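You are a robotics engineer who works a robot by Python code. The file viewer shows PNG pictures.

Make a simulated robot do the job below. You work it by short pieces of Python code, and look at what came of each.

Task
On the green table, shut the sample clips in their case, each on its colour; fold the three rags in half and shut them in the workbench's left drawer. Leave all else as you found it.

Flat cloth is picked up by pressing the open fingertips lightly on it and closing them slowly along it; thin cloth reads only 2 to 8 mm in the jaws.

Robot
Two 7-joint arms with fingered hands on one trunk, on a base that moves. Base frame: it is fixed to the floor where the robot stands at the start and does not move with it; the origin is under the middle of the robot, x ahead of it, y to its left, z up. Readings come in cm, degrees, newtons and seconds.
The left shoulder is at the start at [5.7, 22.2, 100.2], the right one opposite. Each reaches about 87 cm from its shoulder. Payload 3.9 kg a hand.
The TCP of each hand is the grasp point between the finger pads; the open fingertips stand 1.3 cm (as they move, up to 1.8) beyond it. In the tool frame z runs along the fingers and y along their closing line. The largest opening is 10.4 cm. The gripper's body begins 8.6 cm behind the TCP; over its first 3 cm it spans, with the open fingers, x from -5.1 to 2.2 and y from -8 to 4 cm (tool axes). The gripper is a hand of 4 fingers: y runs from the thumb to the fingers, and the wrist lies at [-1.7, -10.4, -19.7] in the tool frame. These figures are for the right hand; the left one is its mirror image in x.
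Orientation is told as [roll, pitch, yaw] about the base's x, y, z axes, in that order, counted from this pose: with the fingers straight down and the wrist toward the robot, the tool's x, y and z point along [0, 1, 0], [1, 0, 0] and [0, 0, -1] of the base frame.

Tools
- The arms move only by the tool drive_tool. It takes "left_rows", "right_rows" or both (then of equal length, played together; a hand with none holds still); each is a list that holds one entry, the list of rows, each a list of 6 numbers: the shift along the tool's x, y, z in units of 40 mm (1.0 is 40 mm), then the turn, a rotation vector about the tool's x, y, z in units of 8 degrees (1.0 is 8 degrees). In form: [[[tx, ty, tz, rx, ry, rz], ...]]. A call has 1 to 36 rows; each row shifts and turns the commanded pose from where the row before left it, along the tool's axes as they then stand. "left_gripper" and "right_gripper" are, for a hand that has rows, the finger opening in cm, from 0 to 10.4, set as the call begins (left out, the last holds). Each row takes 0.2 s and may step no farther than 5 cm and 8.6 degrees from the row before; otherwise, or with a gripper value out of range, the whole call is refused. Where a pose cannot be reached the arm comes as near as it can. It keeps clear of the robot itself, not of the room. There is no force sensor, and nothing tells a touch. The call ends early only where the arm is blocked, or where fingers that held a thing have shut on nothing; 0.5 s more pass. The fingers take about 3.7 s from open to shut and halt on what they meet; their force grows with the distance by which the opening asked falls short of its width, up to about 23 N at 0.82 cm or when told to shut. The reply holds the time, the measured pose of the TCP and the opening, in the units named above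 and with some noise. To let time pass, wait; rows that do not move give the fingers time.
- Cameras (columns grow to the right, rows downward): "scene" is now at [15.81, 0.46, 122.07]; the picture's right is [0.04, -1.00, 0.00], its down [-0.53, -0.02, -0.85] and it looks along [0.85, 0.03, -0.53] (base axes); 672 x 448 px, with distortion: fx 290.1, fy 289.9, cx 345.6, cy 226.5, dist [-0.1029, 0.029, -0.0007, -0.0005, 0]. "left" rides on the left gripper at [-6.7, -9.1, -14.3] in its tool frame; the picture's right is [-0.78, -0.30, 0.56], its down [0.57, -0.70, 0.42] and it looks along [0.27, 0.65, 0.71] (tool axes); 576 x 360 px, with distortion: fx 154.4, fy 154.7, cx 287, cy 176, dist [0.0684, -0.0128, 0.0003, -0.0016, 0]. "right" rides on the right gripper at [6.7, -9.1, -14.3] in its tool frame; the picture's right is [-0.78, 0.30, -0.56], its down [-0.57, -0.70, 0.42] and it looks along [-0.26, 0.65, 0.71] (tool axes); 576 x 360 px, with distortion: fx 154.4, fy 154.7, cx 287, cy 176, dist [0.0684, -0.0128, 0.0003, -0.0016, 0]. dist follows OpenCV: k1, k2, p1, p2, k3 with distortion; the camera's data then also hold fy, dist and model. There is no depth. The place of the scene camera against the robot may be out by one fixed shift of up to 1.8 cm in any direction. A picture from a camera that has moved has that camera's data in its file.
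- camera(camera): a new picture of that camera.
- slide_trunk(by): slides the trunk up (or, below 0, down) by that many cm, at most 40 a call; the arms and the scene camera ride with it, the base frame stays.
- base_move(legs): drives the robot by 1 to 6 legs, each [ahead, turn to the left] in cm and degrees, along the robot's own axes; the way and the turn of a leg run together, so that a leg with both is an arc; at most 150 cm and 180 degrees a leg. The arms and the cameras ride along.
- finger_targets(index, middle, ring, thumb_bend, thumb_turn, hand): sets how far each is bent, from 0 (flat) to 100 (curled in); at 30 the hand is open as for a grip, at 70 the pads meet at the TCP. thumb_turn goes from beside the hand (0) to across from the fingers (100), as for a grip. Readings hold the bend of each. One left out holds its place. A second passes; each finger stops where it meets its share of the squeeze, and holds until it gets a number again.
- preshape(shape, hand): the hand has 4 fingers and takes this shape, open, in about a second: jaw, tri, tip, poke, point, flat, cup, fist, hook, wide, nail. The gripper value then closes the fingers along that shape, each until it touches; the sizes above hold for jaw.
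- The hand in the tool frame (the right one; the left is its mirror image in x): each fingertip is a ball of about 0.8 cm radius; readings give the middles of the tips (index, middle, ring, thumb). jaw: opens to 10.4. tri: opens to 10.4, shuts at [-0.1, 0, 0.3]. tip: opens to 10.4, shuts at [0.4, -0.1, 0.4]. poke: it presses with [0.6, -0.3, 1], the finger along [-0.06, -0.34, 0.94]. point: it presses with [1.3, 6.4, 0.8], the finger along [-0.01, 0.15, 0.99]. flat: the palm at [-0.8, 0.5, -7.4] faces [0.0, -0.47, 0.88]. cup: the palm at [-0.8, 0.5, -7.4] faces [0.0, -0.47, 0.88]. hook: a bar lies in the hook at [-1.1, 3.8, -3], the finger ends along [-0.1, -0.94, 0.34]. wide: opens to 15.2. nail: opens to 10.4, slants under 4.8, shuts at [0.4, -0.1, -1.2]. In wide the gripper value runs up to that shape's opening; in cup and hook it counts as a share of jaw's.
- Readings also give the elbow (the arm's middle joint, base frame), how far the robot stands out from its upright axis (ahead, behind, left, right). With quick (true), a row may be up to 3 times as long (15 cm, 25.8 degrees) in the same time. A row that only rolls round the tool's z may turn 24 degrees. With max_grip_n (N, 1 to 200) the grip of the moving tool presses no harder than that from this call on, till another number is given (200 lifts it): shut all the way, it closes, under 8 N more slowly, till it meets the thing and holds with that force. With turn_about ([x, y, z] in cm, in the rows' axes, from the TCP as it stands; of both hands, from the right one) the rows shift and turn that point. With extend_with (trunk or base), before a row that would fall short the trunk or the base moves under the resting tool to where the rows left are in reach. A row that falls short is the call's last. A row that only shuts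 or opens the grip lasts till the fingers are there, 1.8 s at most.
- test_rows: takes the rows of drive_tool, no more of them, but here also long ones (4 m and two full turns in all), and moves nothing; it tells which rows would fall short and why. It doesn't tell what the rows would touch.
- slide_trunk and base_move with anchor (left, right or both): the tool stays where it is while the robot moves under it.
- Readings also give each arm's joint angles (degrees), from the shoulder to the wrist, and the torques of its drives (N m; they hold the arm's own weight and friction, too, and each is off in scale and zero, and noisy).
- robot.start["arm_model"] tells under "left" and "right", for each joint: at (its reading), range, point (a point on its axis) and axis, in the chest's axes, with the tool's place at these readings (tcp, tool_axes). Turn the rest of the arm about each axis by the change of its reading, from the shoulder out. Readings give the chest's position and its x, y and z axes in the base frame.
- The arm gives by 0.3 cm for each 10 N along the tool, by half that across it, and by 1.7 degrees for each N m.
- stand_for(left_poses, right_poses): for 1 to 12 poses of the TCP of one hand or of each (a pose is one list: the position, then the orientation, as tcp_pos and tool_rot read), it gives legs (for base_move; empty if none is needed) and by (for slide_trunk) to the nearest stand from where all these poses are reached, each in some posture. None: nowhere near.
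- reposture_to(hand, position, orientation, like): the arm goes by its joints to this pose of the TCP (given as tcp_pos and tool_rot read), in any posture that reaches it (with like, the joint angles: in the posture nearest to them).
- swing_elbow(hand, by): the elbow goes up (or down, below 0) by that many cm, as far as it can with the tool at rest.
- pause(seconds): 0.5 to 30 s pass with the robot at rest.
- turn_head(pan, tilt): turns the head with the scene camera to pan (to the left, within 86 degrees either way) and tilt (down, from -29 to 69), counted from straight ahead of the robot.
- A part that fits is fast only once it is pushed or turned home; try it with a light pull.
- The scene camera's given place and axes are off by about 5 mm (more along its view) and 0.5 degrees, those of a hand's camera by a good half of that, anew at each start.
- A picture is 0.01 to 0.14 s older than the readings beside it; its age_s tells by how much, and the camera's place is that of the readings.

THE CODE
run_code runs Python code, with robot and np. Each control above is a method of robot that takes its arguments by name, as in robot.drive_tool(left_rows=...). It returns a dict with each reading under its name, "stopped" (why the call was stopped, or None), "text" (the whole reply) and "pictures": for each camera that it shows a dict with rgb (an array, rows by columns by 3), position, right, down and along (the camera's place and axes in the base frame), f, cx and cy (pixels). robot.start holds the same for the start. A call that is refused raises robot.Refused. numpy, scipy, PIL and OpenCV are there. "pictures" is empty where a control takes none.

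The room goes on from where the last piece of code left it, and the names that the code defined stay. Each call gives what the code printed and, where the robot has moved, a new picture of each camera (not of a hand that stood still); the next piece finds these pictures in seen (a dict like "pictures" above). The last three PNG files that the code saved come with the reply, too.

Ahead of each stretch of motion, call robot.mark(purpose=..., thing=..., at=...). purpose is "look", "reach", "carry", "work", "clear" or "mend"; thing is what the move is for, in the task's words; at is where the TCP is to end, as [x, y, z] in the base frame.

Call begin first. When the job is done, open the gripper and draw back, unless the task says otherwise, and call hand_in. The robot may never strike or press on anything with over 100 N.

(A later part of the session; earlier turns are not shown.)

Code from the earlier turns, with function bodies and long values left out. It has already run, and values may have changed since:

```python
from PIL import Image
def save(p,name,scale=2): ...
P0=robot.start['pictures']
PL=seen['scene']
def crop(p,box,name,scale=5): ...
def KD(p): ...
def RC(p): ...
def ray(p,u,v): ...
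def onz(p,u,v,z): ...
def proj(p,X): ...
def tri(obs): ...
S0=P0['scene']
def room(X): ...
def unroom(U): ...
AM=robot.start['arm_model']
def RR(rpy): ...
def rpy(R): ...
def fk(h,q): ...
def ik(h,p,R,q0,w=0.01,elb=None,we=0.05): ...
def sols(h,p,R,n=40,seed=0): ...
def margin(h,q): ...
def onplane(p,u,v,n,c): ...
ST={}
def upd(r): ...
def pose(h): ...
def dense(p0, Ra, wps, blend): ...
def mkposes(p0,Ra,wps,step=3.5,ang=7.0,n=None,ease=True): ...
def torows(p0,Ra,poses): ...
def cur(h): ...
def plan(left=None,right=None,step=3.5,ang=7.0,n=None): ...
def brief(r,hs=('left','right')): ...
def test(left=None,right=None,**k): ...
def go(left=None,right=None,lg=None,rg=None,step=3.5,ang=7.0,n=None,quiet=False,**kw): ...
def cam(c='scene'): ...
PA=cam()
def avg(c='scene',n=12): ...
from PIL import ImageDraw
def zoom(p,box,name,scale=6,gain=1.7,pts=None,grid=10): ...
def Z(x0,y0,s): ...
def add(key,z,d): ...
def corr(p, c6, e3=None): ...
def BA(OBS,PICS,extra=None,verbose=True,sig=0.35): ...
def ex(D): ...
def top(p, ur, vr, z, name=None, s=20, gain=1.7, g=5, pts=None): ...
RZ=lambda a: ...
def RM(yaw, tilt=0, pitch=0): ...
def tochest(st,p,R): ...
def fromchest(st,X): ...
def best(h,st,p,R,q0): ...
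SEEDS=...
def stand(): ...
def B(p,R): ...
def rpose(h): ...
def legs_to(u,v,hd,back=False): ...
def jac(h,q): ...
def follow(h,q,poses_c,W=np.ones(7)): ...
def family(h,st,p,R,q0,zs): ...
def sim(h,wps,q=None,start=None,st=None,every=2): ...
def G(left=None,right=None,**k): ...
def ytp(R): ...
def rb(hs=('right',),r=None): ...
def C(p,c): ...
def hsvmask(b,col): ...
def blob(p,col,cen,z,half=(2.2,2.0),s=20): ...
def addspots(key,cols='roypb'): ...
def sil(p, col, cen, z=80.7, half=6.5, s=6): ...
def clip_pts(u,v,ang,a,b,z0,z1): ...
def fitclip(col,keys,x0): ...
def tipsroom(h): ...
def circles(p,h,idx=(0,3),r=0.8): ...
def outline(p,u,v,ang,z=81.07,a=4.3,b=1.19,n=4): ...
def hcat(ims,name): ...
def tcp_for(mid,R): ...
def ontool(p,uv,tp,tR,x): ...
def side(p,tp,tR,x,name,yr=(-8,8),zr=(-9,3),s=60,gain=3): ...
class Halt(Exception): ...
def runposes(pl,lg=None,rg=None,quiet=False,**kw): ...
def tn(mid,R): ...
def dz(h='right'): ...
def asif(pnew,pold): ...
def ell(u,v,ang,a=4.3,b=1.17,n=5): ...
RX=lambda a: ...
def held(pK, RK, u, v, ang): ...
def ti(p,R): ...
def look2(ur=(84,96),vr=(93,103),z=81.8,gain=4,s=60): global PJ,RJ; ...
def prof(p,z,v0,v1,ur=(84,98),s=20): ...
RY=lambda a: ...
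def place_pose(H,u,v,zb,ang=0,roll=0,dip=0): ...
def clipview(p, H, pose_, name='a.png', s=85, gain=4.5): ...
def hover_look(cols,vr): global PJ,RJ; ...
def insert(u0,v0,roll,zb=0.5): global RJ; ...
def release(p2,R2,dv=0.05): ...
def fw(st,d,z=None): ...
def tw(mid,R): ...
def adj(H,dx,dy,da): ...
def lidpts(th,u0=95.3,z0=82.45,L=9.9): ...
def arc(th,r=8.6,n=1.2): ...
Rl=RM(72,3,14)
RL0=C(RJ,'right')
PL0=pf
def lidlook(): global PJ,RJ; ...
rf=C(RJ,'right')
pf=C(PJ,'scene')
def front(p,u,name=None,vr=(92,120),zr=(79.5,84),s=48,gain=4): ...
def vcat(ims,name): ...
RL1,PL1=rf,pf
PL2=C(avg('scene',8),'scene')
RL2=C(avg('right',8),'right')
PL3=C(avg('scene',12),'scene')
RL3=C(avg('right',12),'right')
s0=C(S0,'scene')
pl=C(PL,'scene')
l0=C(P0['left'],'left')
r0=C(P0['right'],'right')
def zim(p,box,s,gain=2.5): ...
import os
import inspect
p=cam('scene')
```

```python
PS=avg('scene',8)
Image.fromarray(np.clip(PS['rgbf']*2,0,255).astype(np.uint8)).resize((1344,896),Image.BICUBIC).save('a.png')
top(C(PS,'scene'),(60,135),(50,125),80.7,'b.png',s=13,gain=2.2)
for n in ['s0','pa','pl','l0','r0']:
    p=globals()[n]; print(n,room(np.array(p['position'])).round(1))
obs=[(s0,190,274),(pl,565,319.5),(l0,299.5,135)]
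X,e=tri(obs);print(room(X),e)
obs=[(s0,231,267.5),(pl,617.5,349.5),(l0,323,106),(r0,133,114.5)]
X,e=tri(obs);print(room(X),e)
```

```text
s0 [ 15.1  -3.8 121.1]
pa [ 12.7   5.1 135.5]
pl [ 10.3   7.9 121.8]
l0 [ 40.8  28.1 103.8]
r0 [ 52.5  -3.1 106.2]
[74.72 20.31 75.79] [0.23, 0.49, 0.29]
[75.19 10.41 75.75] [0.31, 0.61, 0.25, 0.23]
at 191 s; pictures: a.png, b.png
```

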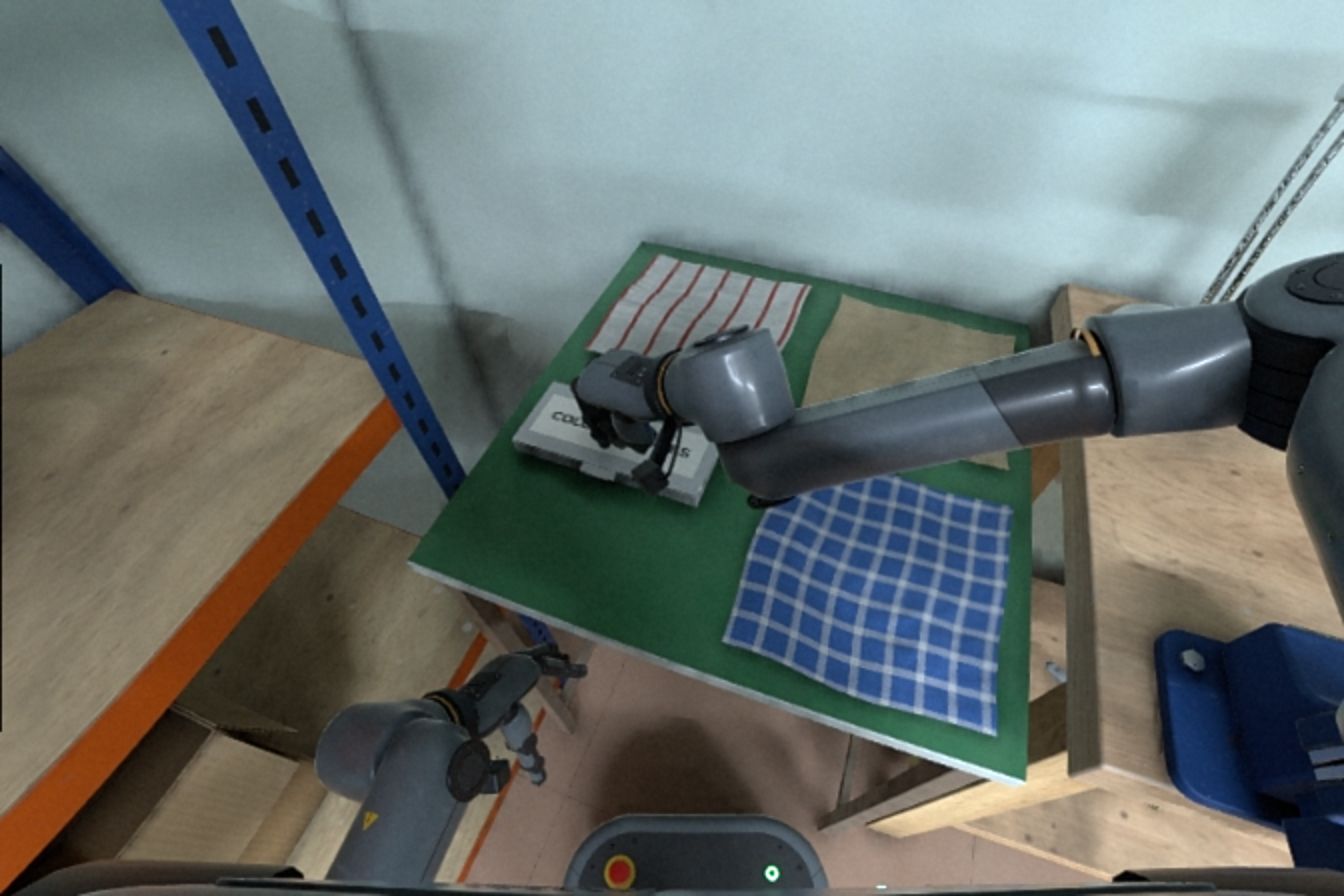

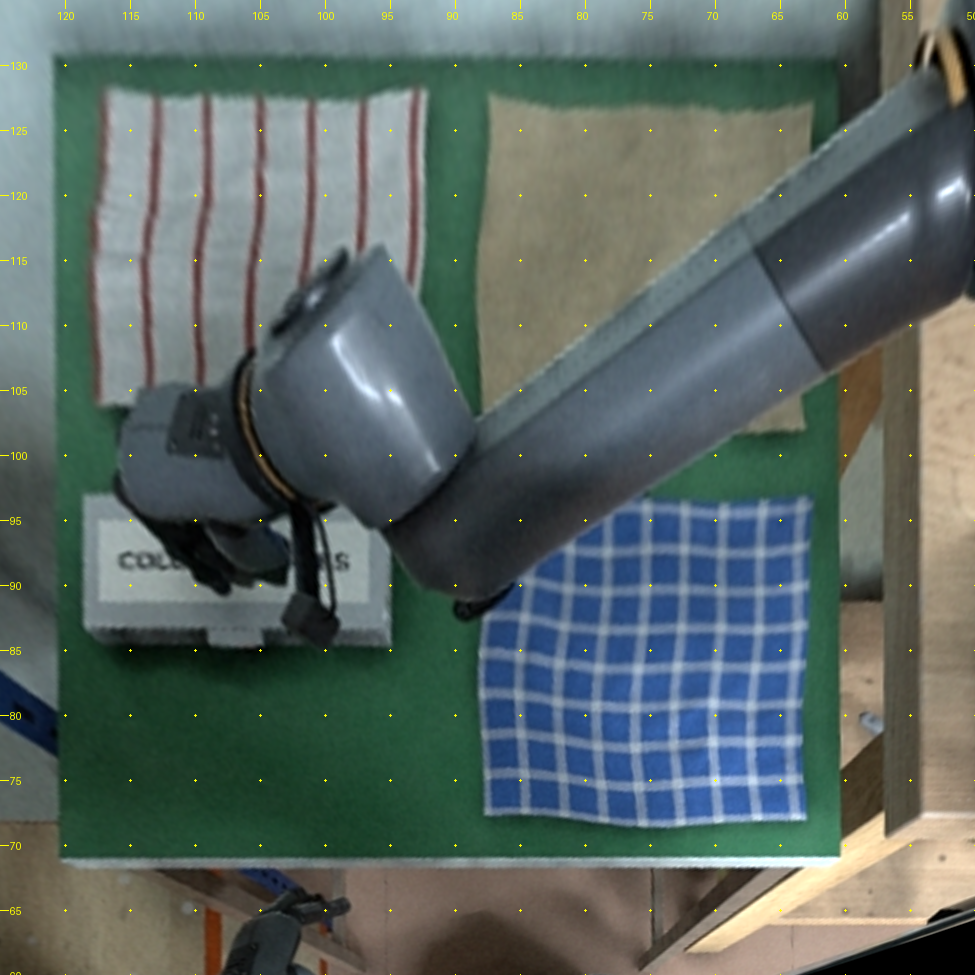

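```python
print(stand(), ST.get('time'))
Image.fromarray(np.clip(s0.get('rgbf',s0['rgb']).astype(float)*1.8,0,255).astype(np.uint8)).resize((1344,896),Image.BICUBIC).save('a.png')
Image.fromarray(np.clip(r0.get('rgbf',r0['rgb']).astype(float)*2,0,255).astype(np.uint8)).resize((1152,720),Image.BICUBIC).save('b.png')
Image.fromarray(np.clip(l0.get('rgbf',l0['rgb']).astype(float)*2,0,255).astype(np.uint8)).resize((1152,720),Image.BICUBIC).save('c.png')
```

```text
(np.float64(41.26227774783207), np.float64(78.61879504966203), np.float64(19.92468301535928), np.float64(114.44)) None
at 191 s; pictures: a.png, b.png, c.png
```

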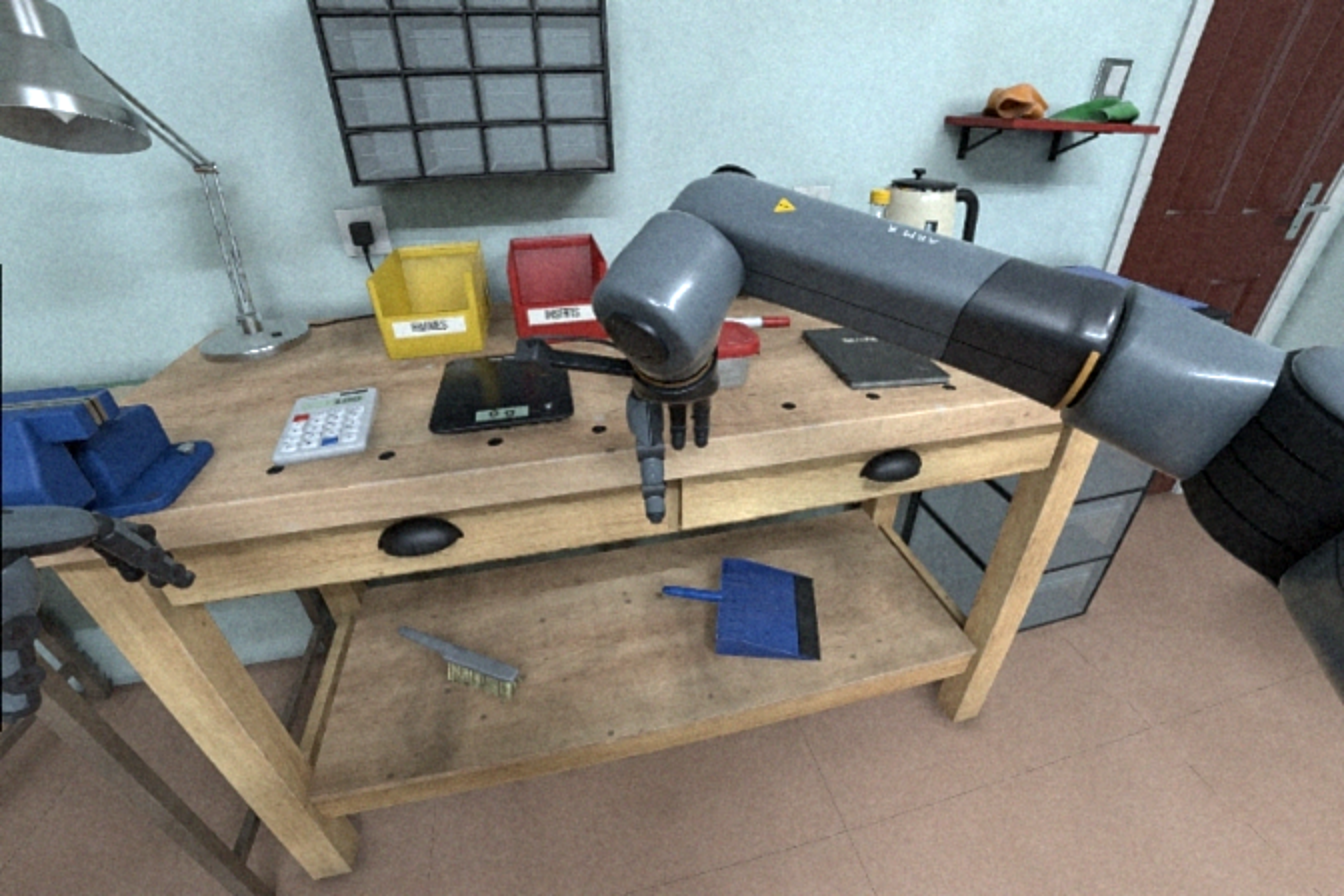

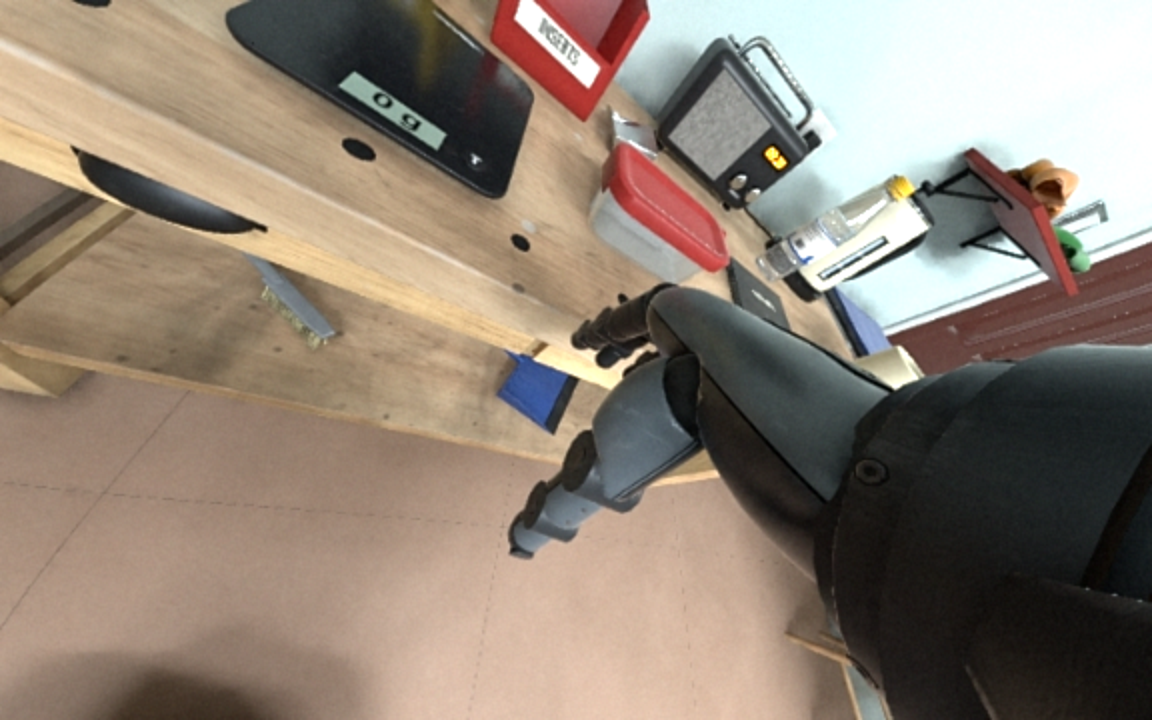

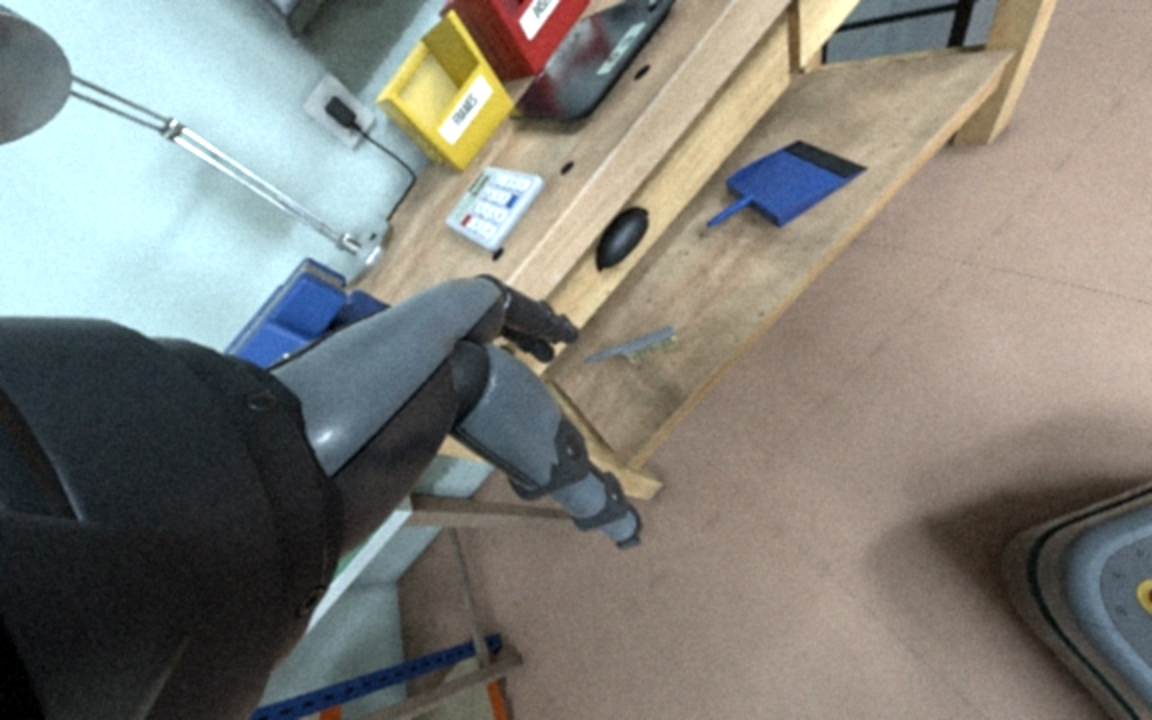

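```python
for h in ('left','right'):
    print(h,np.array(AM[h]['range']).tolist())
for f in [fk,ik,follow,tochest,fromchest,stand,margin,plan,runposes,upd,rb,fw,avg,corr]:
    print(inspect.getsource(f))
print(ST.keys())
print({k:v for k,v in ST.items() if k not in ('pictures','text')})
t,Rq,pts=fk('right',ST['right_joint angles'])
print([ (Rq.T@(np.array(x)-t)).round(1) for x in pts])
print(robot.start['text'][:2500])
```

```text
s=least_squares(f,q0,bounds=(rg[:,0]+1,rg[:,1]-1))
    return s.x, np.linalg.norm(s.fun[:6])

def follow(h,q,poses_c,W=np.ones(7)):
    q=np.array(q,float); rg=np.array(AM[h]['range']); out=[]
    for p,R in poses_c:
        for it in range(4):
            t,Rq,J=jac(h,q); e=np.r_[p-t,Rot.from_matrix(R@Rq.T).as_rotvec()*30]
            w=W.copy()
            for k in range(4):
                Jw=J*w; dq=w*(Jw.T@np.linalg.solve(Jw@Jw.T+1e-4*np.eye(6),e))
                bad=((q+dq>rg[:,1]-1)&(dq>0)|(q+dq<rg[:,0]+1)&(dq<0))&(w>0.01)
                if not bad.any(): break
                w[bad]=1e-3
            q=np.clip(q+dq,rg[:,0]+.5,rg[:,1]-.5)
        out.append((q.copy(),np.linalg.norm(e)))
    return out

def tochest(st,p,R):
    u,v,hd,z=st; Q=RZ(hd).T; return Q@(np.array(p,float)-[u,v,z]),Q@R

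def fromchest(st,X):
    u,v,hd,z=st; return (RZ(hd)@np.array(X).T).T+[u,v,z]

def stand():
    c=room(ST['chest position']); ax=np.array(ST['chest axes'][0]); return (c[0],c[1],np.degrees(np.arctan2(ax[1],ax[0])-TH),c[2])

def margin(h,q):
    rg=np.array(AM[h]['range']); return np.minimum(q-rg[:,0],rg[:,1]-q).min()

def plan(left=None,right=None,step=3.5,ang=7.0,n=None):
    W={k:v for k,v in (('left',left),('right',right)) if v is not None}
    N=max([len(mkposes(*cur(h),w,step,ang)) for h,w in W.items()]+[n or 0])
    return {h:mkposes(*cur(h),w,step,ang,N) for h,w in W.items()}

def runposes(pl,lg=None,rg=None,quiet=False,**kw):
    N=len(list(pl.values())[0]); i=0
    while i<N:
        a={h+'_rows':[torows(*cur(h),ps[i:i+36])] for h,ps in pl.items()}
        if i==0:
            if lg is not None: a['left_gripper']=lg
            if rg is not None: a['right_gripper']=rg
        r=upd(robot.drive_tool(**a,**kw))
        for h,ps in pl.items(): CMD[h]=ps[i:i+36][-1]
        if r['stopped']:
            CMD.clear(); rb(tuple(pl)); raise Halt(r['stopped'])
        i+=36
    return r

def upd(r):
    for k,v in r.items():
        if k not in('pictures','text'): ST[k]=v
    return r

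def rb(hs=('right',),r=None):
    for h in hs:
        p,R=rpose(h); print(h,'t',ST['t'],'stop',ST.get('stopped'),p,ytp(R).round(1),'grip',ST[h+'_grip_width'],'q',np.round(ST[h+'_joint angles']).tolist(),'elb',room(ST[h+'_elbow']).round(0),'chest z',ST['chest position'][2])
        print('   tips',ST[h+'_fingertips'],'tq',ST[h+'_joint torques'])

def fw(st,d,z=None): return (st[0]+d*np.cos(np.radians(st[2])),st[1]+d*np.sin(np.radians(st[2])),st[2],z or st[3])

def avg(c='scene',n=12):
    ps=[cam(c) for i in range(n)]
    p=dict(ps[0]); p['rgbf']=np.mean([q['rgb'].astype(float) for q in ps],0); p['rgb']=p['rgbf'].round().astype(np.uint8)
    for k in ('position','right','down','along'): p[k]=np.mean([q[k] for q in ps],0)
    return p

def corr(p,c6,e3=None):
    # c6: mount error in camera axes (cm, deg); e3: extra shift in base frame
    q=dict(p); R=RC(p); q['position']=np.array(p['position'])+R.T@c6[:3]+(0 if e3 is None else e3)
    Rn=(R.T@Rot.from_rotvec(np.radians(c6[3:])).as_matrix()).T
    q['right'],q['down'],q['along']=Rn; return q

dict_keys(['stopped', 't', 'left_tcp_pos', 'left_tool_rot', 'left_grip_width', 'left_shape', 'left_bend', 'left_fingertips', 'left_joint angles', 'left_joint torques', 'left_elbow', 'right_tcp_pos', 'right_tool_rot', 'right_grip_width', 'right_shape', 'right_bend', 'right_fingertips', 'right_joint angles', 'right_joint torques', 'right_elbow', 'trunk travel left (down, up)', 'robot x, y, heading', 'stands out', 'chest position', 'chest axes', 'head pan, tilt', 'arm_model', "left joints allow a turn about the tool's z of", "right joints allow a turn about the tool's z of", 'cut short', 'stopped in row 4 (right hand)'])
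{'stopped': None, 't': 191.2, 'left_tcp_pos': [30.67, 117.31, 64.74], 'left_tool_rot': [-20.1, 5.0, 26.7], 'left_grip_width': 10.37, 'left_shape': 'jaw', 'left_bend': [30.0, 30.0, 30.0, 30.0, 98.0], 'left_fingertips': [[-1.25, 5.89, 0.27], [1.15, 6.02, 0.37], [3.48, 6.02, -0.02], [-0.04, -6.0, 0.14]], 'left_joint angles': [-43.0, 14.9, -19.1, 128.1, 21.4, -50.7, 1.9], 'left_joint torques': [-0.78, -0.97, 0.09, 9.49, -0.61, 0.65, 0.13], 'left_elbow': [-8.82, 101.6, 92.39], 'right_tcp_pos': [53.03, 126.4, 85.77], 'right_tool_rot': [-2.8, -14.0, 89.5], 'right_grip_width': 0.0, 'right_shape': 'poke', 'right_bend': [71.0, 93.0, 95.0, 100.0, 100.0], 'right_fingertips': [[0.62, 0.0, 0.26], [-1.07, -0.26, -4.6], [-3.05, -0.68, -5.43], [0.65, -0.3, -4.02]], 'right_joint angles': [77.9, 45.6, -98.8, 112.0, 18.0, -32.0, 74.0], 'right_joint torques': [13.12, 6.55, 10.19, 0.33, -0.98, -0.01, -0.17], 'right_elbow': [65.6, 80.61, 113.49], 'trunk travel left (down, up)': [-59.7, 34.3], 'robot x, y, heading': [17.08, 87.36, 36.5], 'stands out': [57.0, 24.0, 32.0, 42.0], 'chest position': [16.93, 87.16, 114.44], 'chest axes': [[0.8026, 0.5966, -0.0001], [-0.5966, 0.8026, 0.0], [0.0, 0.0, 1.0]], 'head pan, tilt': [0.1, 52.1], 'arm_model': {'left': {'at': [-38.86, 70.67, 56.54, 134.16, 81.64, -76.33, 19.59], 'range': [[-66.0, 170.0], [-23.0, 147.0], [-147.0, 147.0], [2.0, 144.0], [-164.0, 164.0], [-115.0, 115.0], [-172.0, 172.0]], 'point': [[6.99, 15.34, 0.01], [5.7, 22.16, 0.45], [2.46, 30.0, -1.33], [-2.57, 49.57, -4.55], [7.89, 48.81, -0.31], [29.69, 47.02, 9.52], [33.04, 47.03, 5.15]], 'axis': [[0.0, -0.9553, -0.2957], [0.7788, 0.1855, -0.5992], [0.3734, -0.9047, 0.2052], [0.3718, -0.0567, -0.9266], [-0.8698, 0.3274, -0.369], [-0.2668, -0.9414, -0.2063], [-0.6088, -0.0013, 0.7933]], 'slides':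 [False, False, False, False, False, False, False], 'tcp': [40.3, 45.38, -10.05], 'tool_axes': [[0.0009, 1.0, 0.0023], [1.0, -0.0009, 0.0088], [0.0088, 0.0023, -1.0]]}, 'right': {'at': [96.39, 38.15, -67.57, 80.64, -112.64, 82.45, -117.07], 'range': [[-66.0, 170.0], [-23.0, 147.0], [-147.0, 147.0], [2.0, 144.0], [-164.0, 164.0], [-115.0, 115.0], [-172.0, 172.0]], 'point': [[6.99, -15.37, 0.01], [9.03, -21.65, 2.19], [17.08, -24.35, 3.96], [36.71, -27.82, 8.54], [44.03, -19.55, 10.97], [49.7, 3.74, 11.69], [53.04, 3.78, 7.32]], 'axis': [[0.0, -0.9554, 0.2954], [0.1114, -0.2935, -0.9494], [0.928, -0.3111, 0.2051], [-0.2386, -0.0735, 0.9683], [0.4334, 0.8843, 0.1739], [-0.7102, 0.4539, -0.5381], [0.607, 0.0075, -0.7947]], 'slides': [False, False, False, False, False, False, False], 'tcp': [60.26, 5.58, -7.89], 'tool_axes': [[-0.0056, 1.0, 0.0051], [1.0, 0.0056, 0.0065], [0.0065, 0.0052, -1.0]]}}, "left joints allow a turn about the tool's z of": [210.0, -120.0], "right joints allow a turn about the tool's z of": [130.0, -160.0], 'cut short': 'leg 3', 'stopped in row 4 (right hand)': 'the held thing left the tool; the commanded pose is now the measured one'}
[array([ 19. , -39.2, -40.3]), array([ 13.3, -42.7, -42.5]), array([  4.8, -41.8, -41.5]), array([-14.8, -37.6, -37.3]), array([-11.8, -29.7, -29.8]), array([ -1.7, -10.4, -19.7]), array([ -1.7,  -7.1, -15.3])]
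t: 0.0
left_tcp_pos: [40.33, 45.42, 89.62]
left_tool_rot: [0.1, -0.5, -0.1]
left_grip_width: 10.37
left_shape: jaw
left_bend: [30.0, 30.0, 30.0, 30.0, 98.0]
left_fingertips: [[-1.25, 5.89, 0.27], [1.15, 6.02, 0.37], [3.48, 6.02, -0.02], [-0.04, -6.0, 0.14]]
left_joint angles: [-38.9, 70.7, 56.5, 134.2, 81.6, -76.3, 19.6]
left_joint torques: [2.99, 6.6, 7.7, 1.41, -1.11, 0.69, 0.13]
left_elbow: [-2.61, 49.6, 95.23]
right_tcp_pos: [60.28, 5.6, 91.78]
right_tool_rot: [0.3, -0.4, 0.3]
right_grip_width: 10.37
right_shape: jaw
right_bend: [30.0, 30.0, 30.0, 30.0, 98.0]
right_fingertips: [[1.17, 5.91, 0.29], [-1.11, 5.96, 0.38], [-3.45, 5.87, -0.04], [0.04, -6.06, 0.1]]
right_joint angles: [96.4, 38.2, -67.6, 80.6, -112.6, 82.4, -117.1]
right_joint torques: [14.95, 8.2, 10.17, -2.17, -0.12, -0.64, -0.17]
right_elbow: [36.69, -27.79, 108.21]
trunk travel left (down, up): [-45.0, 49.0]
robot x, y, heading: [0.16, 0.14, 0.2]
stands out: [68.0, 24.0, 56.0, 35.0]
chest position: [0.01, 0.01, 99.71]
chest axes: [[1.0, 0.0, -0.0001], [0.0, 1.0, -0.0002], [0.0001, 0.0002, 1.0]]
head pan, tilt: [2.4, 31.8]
at 191 s; pictures: none, as the robot has not moved
```

```python
BOX={'table':((69.3,131.3),(60,121),(77.5,80.15)),'bench':((68.5,132),(-85,58),(82.5,88.3)),'vise':((61.5,83),(36,53),(88,101)),
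 'lamp':((95,110),(37.5,52.5),(119.7,133)),'post':((78,84),(122.3,128),(0,200)),'sh1':((-5,82),(122.3,170),(89,94.5)),'sh2':((-5,82),(122.3,170),(132,137.5)),'sh0':((-5,82),(122.3,170),(47,53)),
 'wall':((132,140),(-200,200),(0,250)),'bleg':((72,80),(46,56),(0,83)),'tleg1':((70,74),(60,64),(0,78)),'tleg2':((70,74),(116,120),(0,78)),'front':((74,120),(-80,46),(72,83))}
def armpts(h,st,q,hand=True):
    t,Rq,pts=fk(h,q); P=[np.array(x) for x in pts]; out=[]
    def seg(a,b,r,n):
        for s in np.linspace(0,1,n): out.append(np.r_[a+(b-a)*s,r])
    seg(P[1],P[1],8,1); seg(P[2],P[3],7,4); seg(P[4],P[5],6,4); seg(P[5],P[5],7.5,1)
    sx=1 if h=='right' else -1
    if hand:
        T=lambda x:t+Rq@np.array([x[0]*sx,x[1],x[2]])
        seg(T((-1.7,-7,-15)),T((-1.3,-1,-9)),4.8,3); seg(T((6.7,-9.1,-14.3)),T((6.7,-9.1,-14.3)),3,1)
    o=np.array(out); o[:,:3]=fromchest(st,o[:,:3]); return o
def clear(h,st,q,boxes=None,hand=True):
    o=armpts(h,st,q,hand); res=(99,None,None)
    for n,b in (boxes or BOX).items():
        b=np.array(b); d=np.linalg.norm(np.maximum(np.maximum(b[:,0]-o[:,:3],o[:,:3]-b[:,1]),0),axis=1)-o[:,3]
        i=int(d.argmin())
        if d[i]<res[0]: res=(round(float(d[i]),1),n,i)
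    return res
def armgap(st,ql,qr):
    a=armpts('left',st,ql);b=armpts('right',st,qr)
    return round(float((np.linalg.norm(a[:,None,:3]-b[None,:,:3],axis=2)-a[:,None,3]-b[None,:,3]).min()),1)
qL0=np.array(ST['left_joint angles']); qR0=np.array(ST['right_joint angles'])
print(SEEDS)
def show(h,st,p,R,q0,zs):
    for q,e,el in family(h,st,p,R,q0,zs):
        print('  ',h,q.round(0),'e%.1f m%.0f'%(e,margin(h,q)),el.round(0),clear(h,st,q))
for st in [(24,74,5,118),(24,74,5,128),(28,76,10,125)]:
    print(st)
    show('left',st,(84.7,85.5,81.5),RM(0,5),[-10,20,-10,90,10,-30,0],[st[3]-22,st[3]-18,st[3]-12])
    show('right',st,(84.7,64.8,81.5),RM(0,-5),[-10,20,-10,90,10,-30,0],[st[3]-18,st[3]-12,st[3]-6,st[3]])
```

```text
[array([  80.,   60.,  -60.,   90., -110.,   70., -100.]), array([ 80.,  40., -80.,  80.,  80., -30.,   0.]), array([ 50.,  20., -40.,  80.,  30., -60.,  30.]), array([  50.,   20.,  -40.,   80., -140.,   60., -140.])]
(24, 74, 5, 118)
   left [ 29.  26. -43.  96.  15. -69.  50.] e0.0 m46 [ 45. 108.  96.] (5.4, 'table', 12)
   left [ 37.  36. -55.  98.  22. -65.  61.] e0.0 m46 [ 47. 111. 100.] (5.3, 'sh1', 4)
   left [ 50.  45. -71. 100.  28. -58.  74.] e0.0 m44 [ 50. 114. 106.] (5.4, 'table', 12)
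   right [ 28.  44. -49. 106.  19. -67.  66.] e0.0 m38 [ 50.  36. 100.] (-6.0, 'vise', 6)
   right [ 41.  55. -65. 107.  25. -61.  79.] e0.0 m37 [ 53.  34. 106.] (-5.2, 'vise', 6)
   right [ 56.  60. -83. 108.  28. -55.  92.] e0.0 m36 [ 56.  34. 112.] (-3.4, 'vise', 7)
   right [  74.   62. -105.  109.   28.  -47.  105.] e0.0 m35 [ 58.  36. 118.] (-2.1, 'vise', 7)
(24, 74, 5, 128)
   left [ 30.  27. -54.  82.  12. -53.  59.] e0.0 m50 [ 45. 108. 106.] (5.4, 'table', 12)
   left [ 40.  34. -69.  84.  17. -49.  72.] e0.0 m57 [ 48. 110. 110.] (5.4, 'table', 12)
   left [ 55.  40. -90.  85.  21. -43.  90.] e0.0 m57 [ 52. 111. 116.] (5.4, 'table', 12)
   right [ 32.  44. -63.  92.  13. -52.  78.] e0.0 m52 [ 51.  37. 110.] (-3.5, 'vise', 6)
   right [ 47.  50. -85.  93.  16. -47.  95.] e0.0 m51 [ 55.  37. 116.] (-2.4, 'vise', 7)
   right [  65.   51. -108.   93.   17.  -41.  113.] e0.0 m39 [ 59.  38. 122.] (-1.1, 'vise', 7)
   right [  83.   44. -133.   92.   13.  -33.  138.] e0.0 m14 [ 62.  43. 128.] (0.3, 'bench', 12)
(28, 76, 10, 125)
   left [ 32.  25. -59.  91.  11. -60.  61.] e0.0 m48 [ 47. 110. 103.] (5.4, 'table', 12)
   left [ 42.  32. -72.  92.  16. -57.  73.] e0.0 m52 [ 50. 113. 107.] (5.4, 'table', 12)
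   left [ 56.  37. -89.  93.  21. -51.  89.] e0.0 m51 [ 54. 115. 113.] (5.4, 'table', 12)
   right [ 15.  53. -50. 109.  10. -58.  75.] e0.0 m35 [ 51.  36. 107.] (-5.0, 'vise', 6)
   right [ 30.  63. -69. 110.  12. -53.  91.] e0.0 m34 [ 56.  34. 113.] (-3.3, 'vise', 7)
   right [ 50.  68. -93. 110.  12. -48. 108.] e0.0 m34 [ 60.  35. 119.] (-2.1, 'vise', 7)
   right [  73.   66. -121.  110.    9.  -43.  127.] e0.0 m26 [ 64.  38. 125.] (-0.5, 'vise', 7)
at 191 s; pictures: none, as the robot has not moved
```

```python
p=C(PS,'scene'); st=stand()
im=Image.fromarray(np.clip(PS['rgbf']*2,0,255).astype(np.uint8)).resize((1344,896),Image.BICUBIC); d=ImageDraw.Draw(im)
for h,q in (('right',qR0),('left',qL0)):
    for x in armpts(h,st,q)[1:]:
        X=unroom(x[:3]); c=(X-p['position']); 
        if c@p['along']<8: continue
        n=c/np.linalg.norm(c); a=np.cross(n,[0,0,1]); a/=np.linalg.norm(a); b=np.cross(n,a)
        ring=[X+x[3]*(np.cos(t)*a+np.sin(t)*b) for t in np.linspace(0,2*np.pi,24)]
        uv=proj(p,ring)*2+0.5
        if np.abs(uv).max()<3000: d.line([tuple(k) for k in uv],fill='yellow')
im.save('a.png')
t,Rq,pts=fk('right',qR0); print(fromchest(st,np.array(pts)).round(1))
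LC=avg('left',6); Image.fromarray(np.clip(LC['rgbf']*2.5,0,255).astype(np.uint8)).resize((1152,720),Image.BICUBIC).save('b.png')
RC_=avg('right',6); Image.fromarray(np.clip(RC_['rgbf']*2.5,0,255).astype(np.uint8)).resize((1152,720),Image.BICUBIC).save('c.png')
```

```text
[[ 53.1  66.6 114.4]
 [ 57.2  61.1 116. ]
 [ 65.7  59.5 115.7]
 [ 86.   58.3 113.5]
 [ 86.3  68.2 108. ]
 [ 83.4  91.3 102.4]
 [ 84.9  95.4  98.9]]
at 191 s; pictures: a.png, b.png, c.png
```

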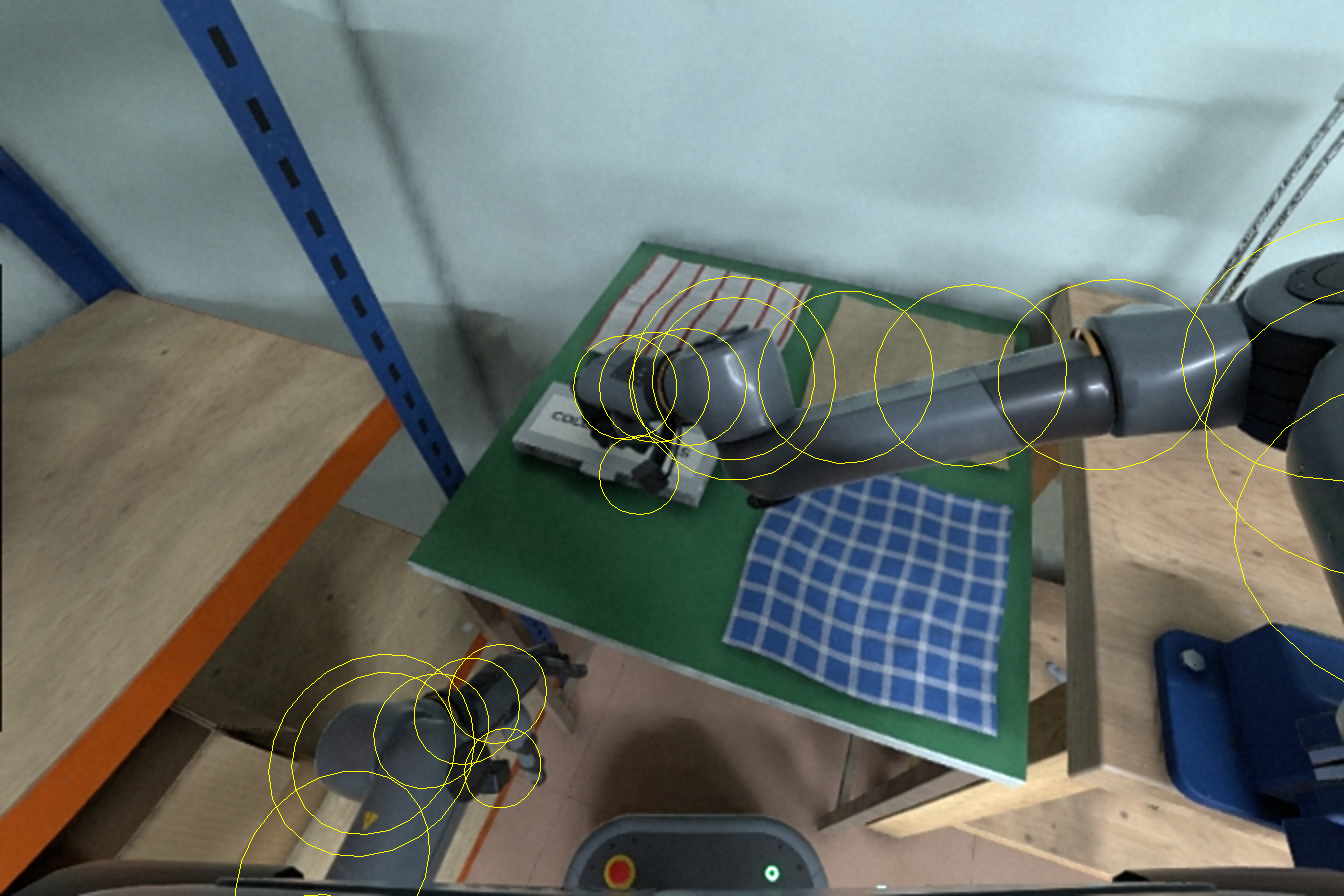

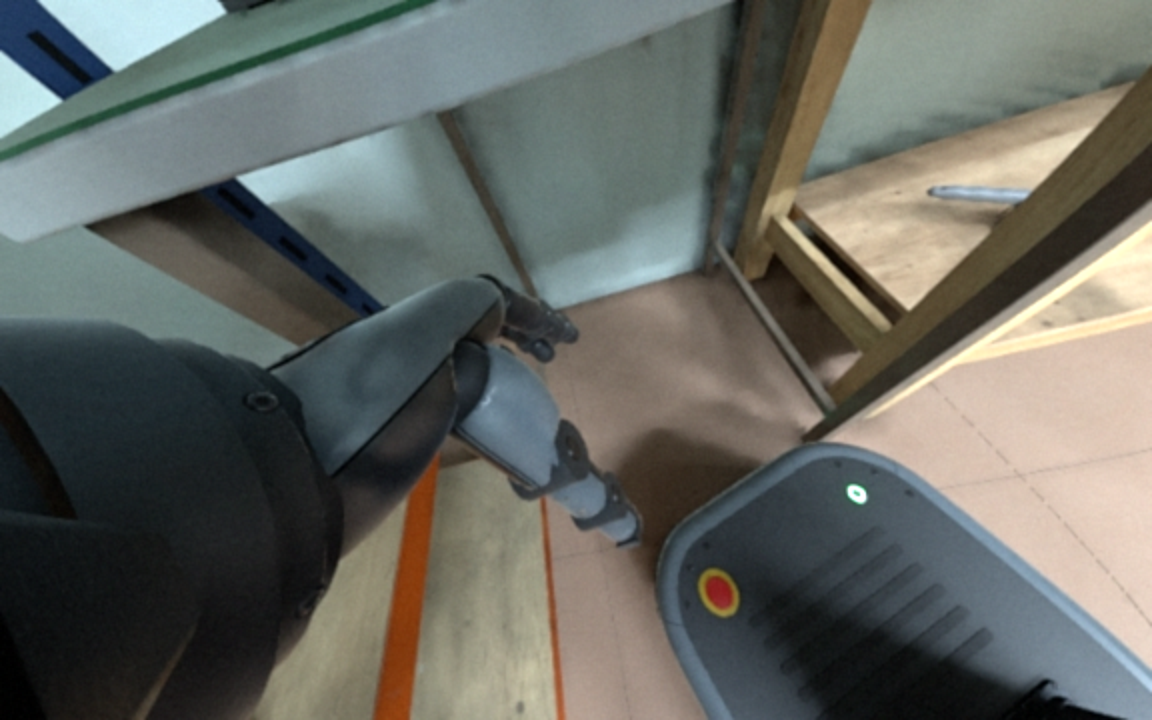

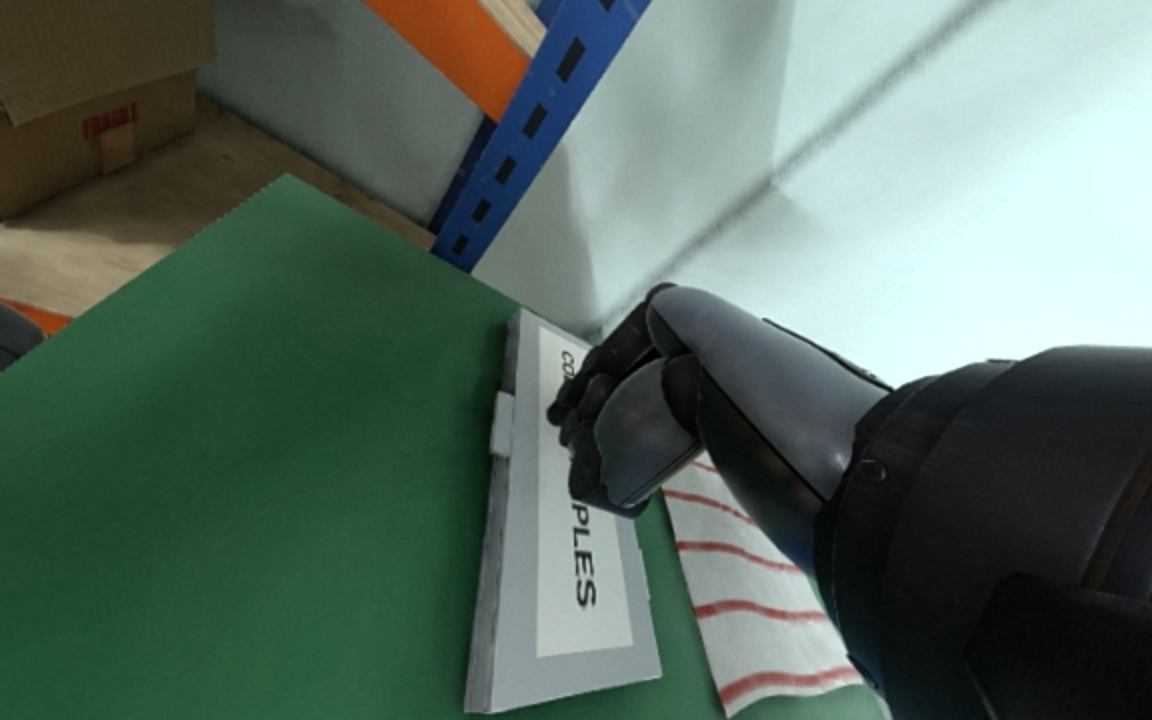

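```python
def ax6(h,q):
    t,Rq,J=jac(h,q); a=J[3:,5]; return a/np.linalg.norm(a)
print(RZ(st[2])@ax6('right',qR0), RZ(st[2])@ax6('left',qL0))
SG={'right':-np.sign((RZ(st[2])@ax6('right',qR0))[0]),'left':-np.sign((RZ(st[2])@ax6('left',qL0))[1])}
print(SG)
def armpts(h,st,q,hand=True):
    t,Rq,pts=fk(h,q); P=[np.array(x) for x in pts]; out=[]
    def seg(a,b,r,n):
        for s in np.linspace(0,1,n): out.append(np.r_[a+(b-a)*s,r])
    seg(P[1],P[1],7.5,1); seg(P[2],P[3],6.3,4); seg(P[4],P[5]+SG[h]*6*ax6(h,q),4.5,6); seg(P[5],P[5],5.5,1)
    sx=1 if h=='right' else -1
    if hand:
        T=lambda x:t+Rq@np.array([x[0]*sx,x[1],x[2]])
        seg(T((-1.7,-7,-15)),T((-1.3,-1,-9)),4.3,3); seg(T((6.7,-9.1,-14.3)),T((6.7,-9.1,-14.3)),2.3,1)
    o=np.array(out); o[:,:3]=fromchest(st,o[:,:3]); return o
im=Image.fromarray(np.clip(PS['rgbf']*2,0,255).astype(np.uint8)).resize((1344,896),Image.BICUBIC); d=ImageDraw.Draw(im)
for h,q in (('right',qR0),('left',qL0)):
    for x in armpts(h,st,q)[1:]:
        X=unroom(x[:3]); c=(X-p['position']); 
        if c@p['along']<8: continue
        n=c/np.linalg.norm(c); a=np.cross(n,[0,0,1]); a/=np.linalg.norm(a); b=np.cross(n,a)
        ring=[X+x[3]*(np.cos(t)*a+np.sin(t)*b) for t in np.linspace(0,2*np.pi,24)]
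        uv=proj(p,ring)*2+0.5
        if np.abs(uv).max()<3000: d.line([tuple(k) for k in uv],fill='yellow')
im.save('a.png')
BX={k:v for k,v in BOX.items() if k not in('table',)}
for s_ in [(24,80,5,122),(26,80,15,124),(22,78,0,118)]:
    print(s_)
    show('left',s_,(84.7,85.5,81.5),RM(0,5),[30,20,-40,90,10,-60,50],[s_[3]-24,s_[3]-20,s_[3]-14])
    for yw in (0,-15):
        show('right',s_,(84.7,64.8,81.5),RM(yw,0),[30,20,-40,90,10,-60,50],[s_[3]-18,s_[3]-12,s_[3]-6,s_[3]])
```

```text
[0.41 0.5  0.76] [ 0.17 -0.93  0.33]
{'right': np.float64(-1.0), 'left': np.float64(1.0)}
(24, 80, 5, 122)
   left [ 29.  14. -45.  86.   6. -66.  51.] e0.0 m37 [ 45. 108.  98.] (5.9, 'table', 14)
   left [ 38.  25. -59.  88.  15. -63.  65.] e0.0 m48 [ 49. 112. 102.] (5.9, 'table', 14)
   left [ 51.  34. -77.  90.  23. -57.  80.] e0.0 m54 [ 52. 115. 108.] (5.9, 'table', 14)
   right [ 24.  48. -48. 103.  17. -63.  63.] e0.0 m41 [ 48.  41. 104.] (-2.6, 'vise', 7)
   right [ 37.  58. -66. 104.  21. -57.  77.] e0.0 m40 [ 51.  39. 110.] (-3.4, 'vise', 7)
   right [ 54.  64. -88. 105.  23. -50.  91.] e0.0 m39 [ 54.  39. 116.] (-1.3, 'vise', 8)
   right [  74.   63. -112.  105.   23.  -43.  107.] e0.0 m35 [ 57.  41. 122.] (-0.6, 'vise', 8)
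   right [ 27.  46. -52. 101.  13. -72.  79.] e0.0 m43 [ 49.  42. 104.] (-2.5, 'vise', 6)
   right [ 41.  55. -70. 103.  20. -68.  92.] e0.0 m41 [ 53.  40. 110.] (-2.1, 'vise', 7)
   right [ 57.  60. -90. 105.  25. -62. 105.] e0.0 m39 [ 56.  40. 116.] (-0.4, 'vise', 7)
   right [  76.   59. -113.  105.   29.  -54.  118.] e0.0 m34 [ 59.  42. 122.] (1.5, 'vise', 8)
(26, 80, 15, 124)
   left [ 31.   3. -50.  76.   3. -62.  48.] e0.0 m26 [ 44. 106. 100.] (5.9, 'table', 14)
   left [ 43.  15. -67.  79.  15. -59.  64.] e0.0 m38 [ 48. 111. 104.] (5.9, 'table', 14)
   left [ 57.  22. -85.  82.  24. -53.  81.] e0.0 m45 [ 51. 114. 110.] (5.9, 'table', 14)
   right [  5.  54. -36. 111.  11. -61.  67.] e0.0 m33 [ 49.  40. 106.] (-3.1, 'vise', 7)
   right [ 16.  67. -53. 112.  14. -56.  82.] e0.0 m32 [ 53.  38. 112.] (-2.7, 'vise', 7)
   right [ 36.  76. -77. 113.  14. -50.  97.] e0.0 m31 [ 57.  38. 118.] (-1.6, 'vise', 8)
   right [  63.   77. -111.  112.   12.  -44.  115.] e0.0 m32 [ 61.  40. 124.] (-0.4, 'vise', 8)
   right [  9.  54. -41. 110.   8. -71.  83.] e0.0 m34 [ 51.  41. 106.] (-3.1, 'vise', 6)
   right [ 22.  66. -59. 112.  14. -67.  97.] e0.0 m32 [ 55.  39. 112.] (-2.1, 'vise', 7)
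   right [ 42.  73. -83. 113.  18. -62. 111.] e0.0 m31 [ 59.  40. 118.] (0.1, 'vise', 7)
   right [  67.   73. -113.  113.   20.  -56.  125.] e0.0 m31 [ 62.  42. 124.] (1.4, 'vise', 8)
(22, 78, 0, 118)
   left [ 26.  18. -35.  93.   8. -72.  45.] e0.0 m41 [ 45. 106.  94.] (5.9, 'table', 14)
   left [ 34.  31. -48.  95.  17. -68.  59.] e0.0 m47 [ 48. 111.  98.] (5.2, 'sh1', 4)
   left [ 46.  42. -65.  97.  26. -62.  73.] e0.0 m47 [ 51. 115. 104.] (5.8, 'sh1', 4)
   right [ 34.  39. -50.  98.  20. -68.  58.] e0.0 m46 [ 47.  41. 100.] (-2.1, 'vise', 7)
   right [ 46.  49. -66. 100.  27. -62.  71.] e0.0 m44 [ 50.  38. 106.] (-4.0, 'vise', 7)
   right [ 60.  55. -85. 101.  32. -55.  83.] e0.0 m43 [ 52.  38. 112.] (-2.4, 'vise', 7)
   right [  77.   55. -105.  101.   34.  -47.   96.] e0.0 m42 [ 55.  39. 118.] (-1.0, 'vise', 8)
   right [ 36.  36. -53.  96.  15. -77.  74.] e0.0 m38 [ 48.  42. 100.] (-2.2, 'vise', 6)
   right [ 49.  46. -69.  98.  25. -72.  86.] e0.0 m43 [ 51.  40. 106.] (-3.7, 'vise', 6)
   right [ 63.  51. -87. 100.  32. -65.  97.] e0.0 m44 [ 54.  40. 112.] (-1.7, 'vise', 7)
   right [  78.   51. -106.  101.   38.  -58.  108.] e0.0 m41 [ 56.  41. 118.] (0.7, 'vise', 7)
at 191 s; pictures: a.png
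```

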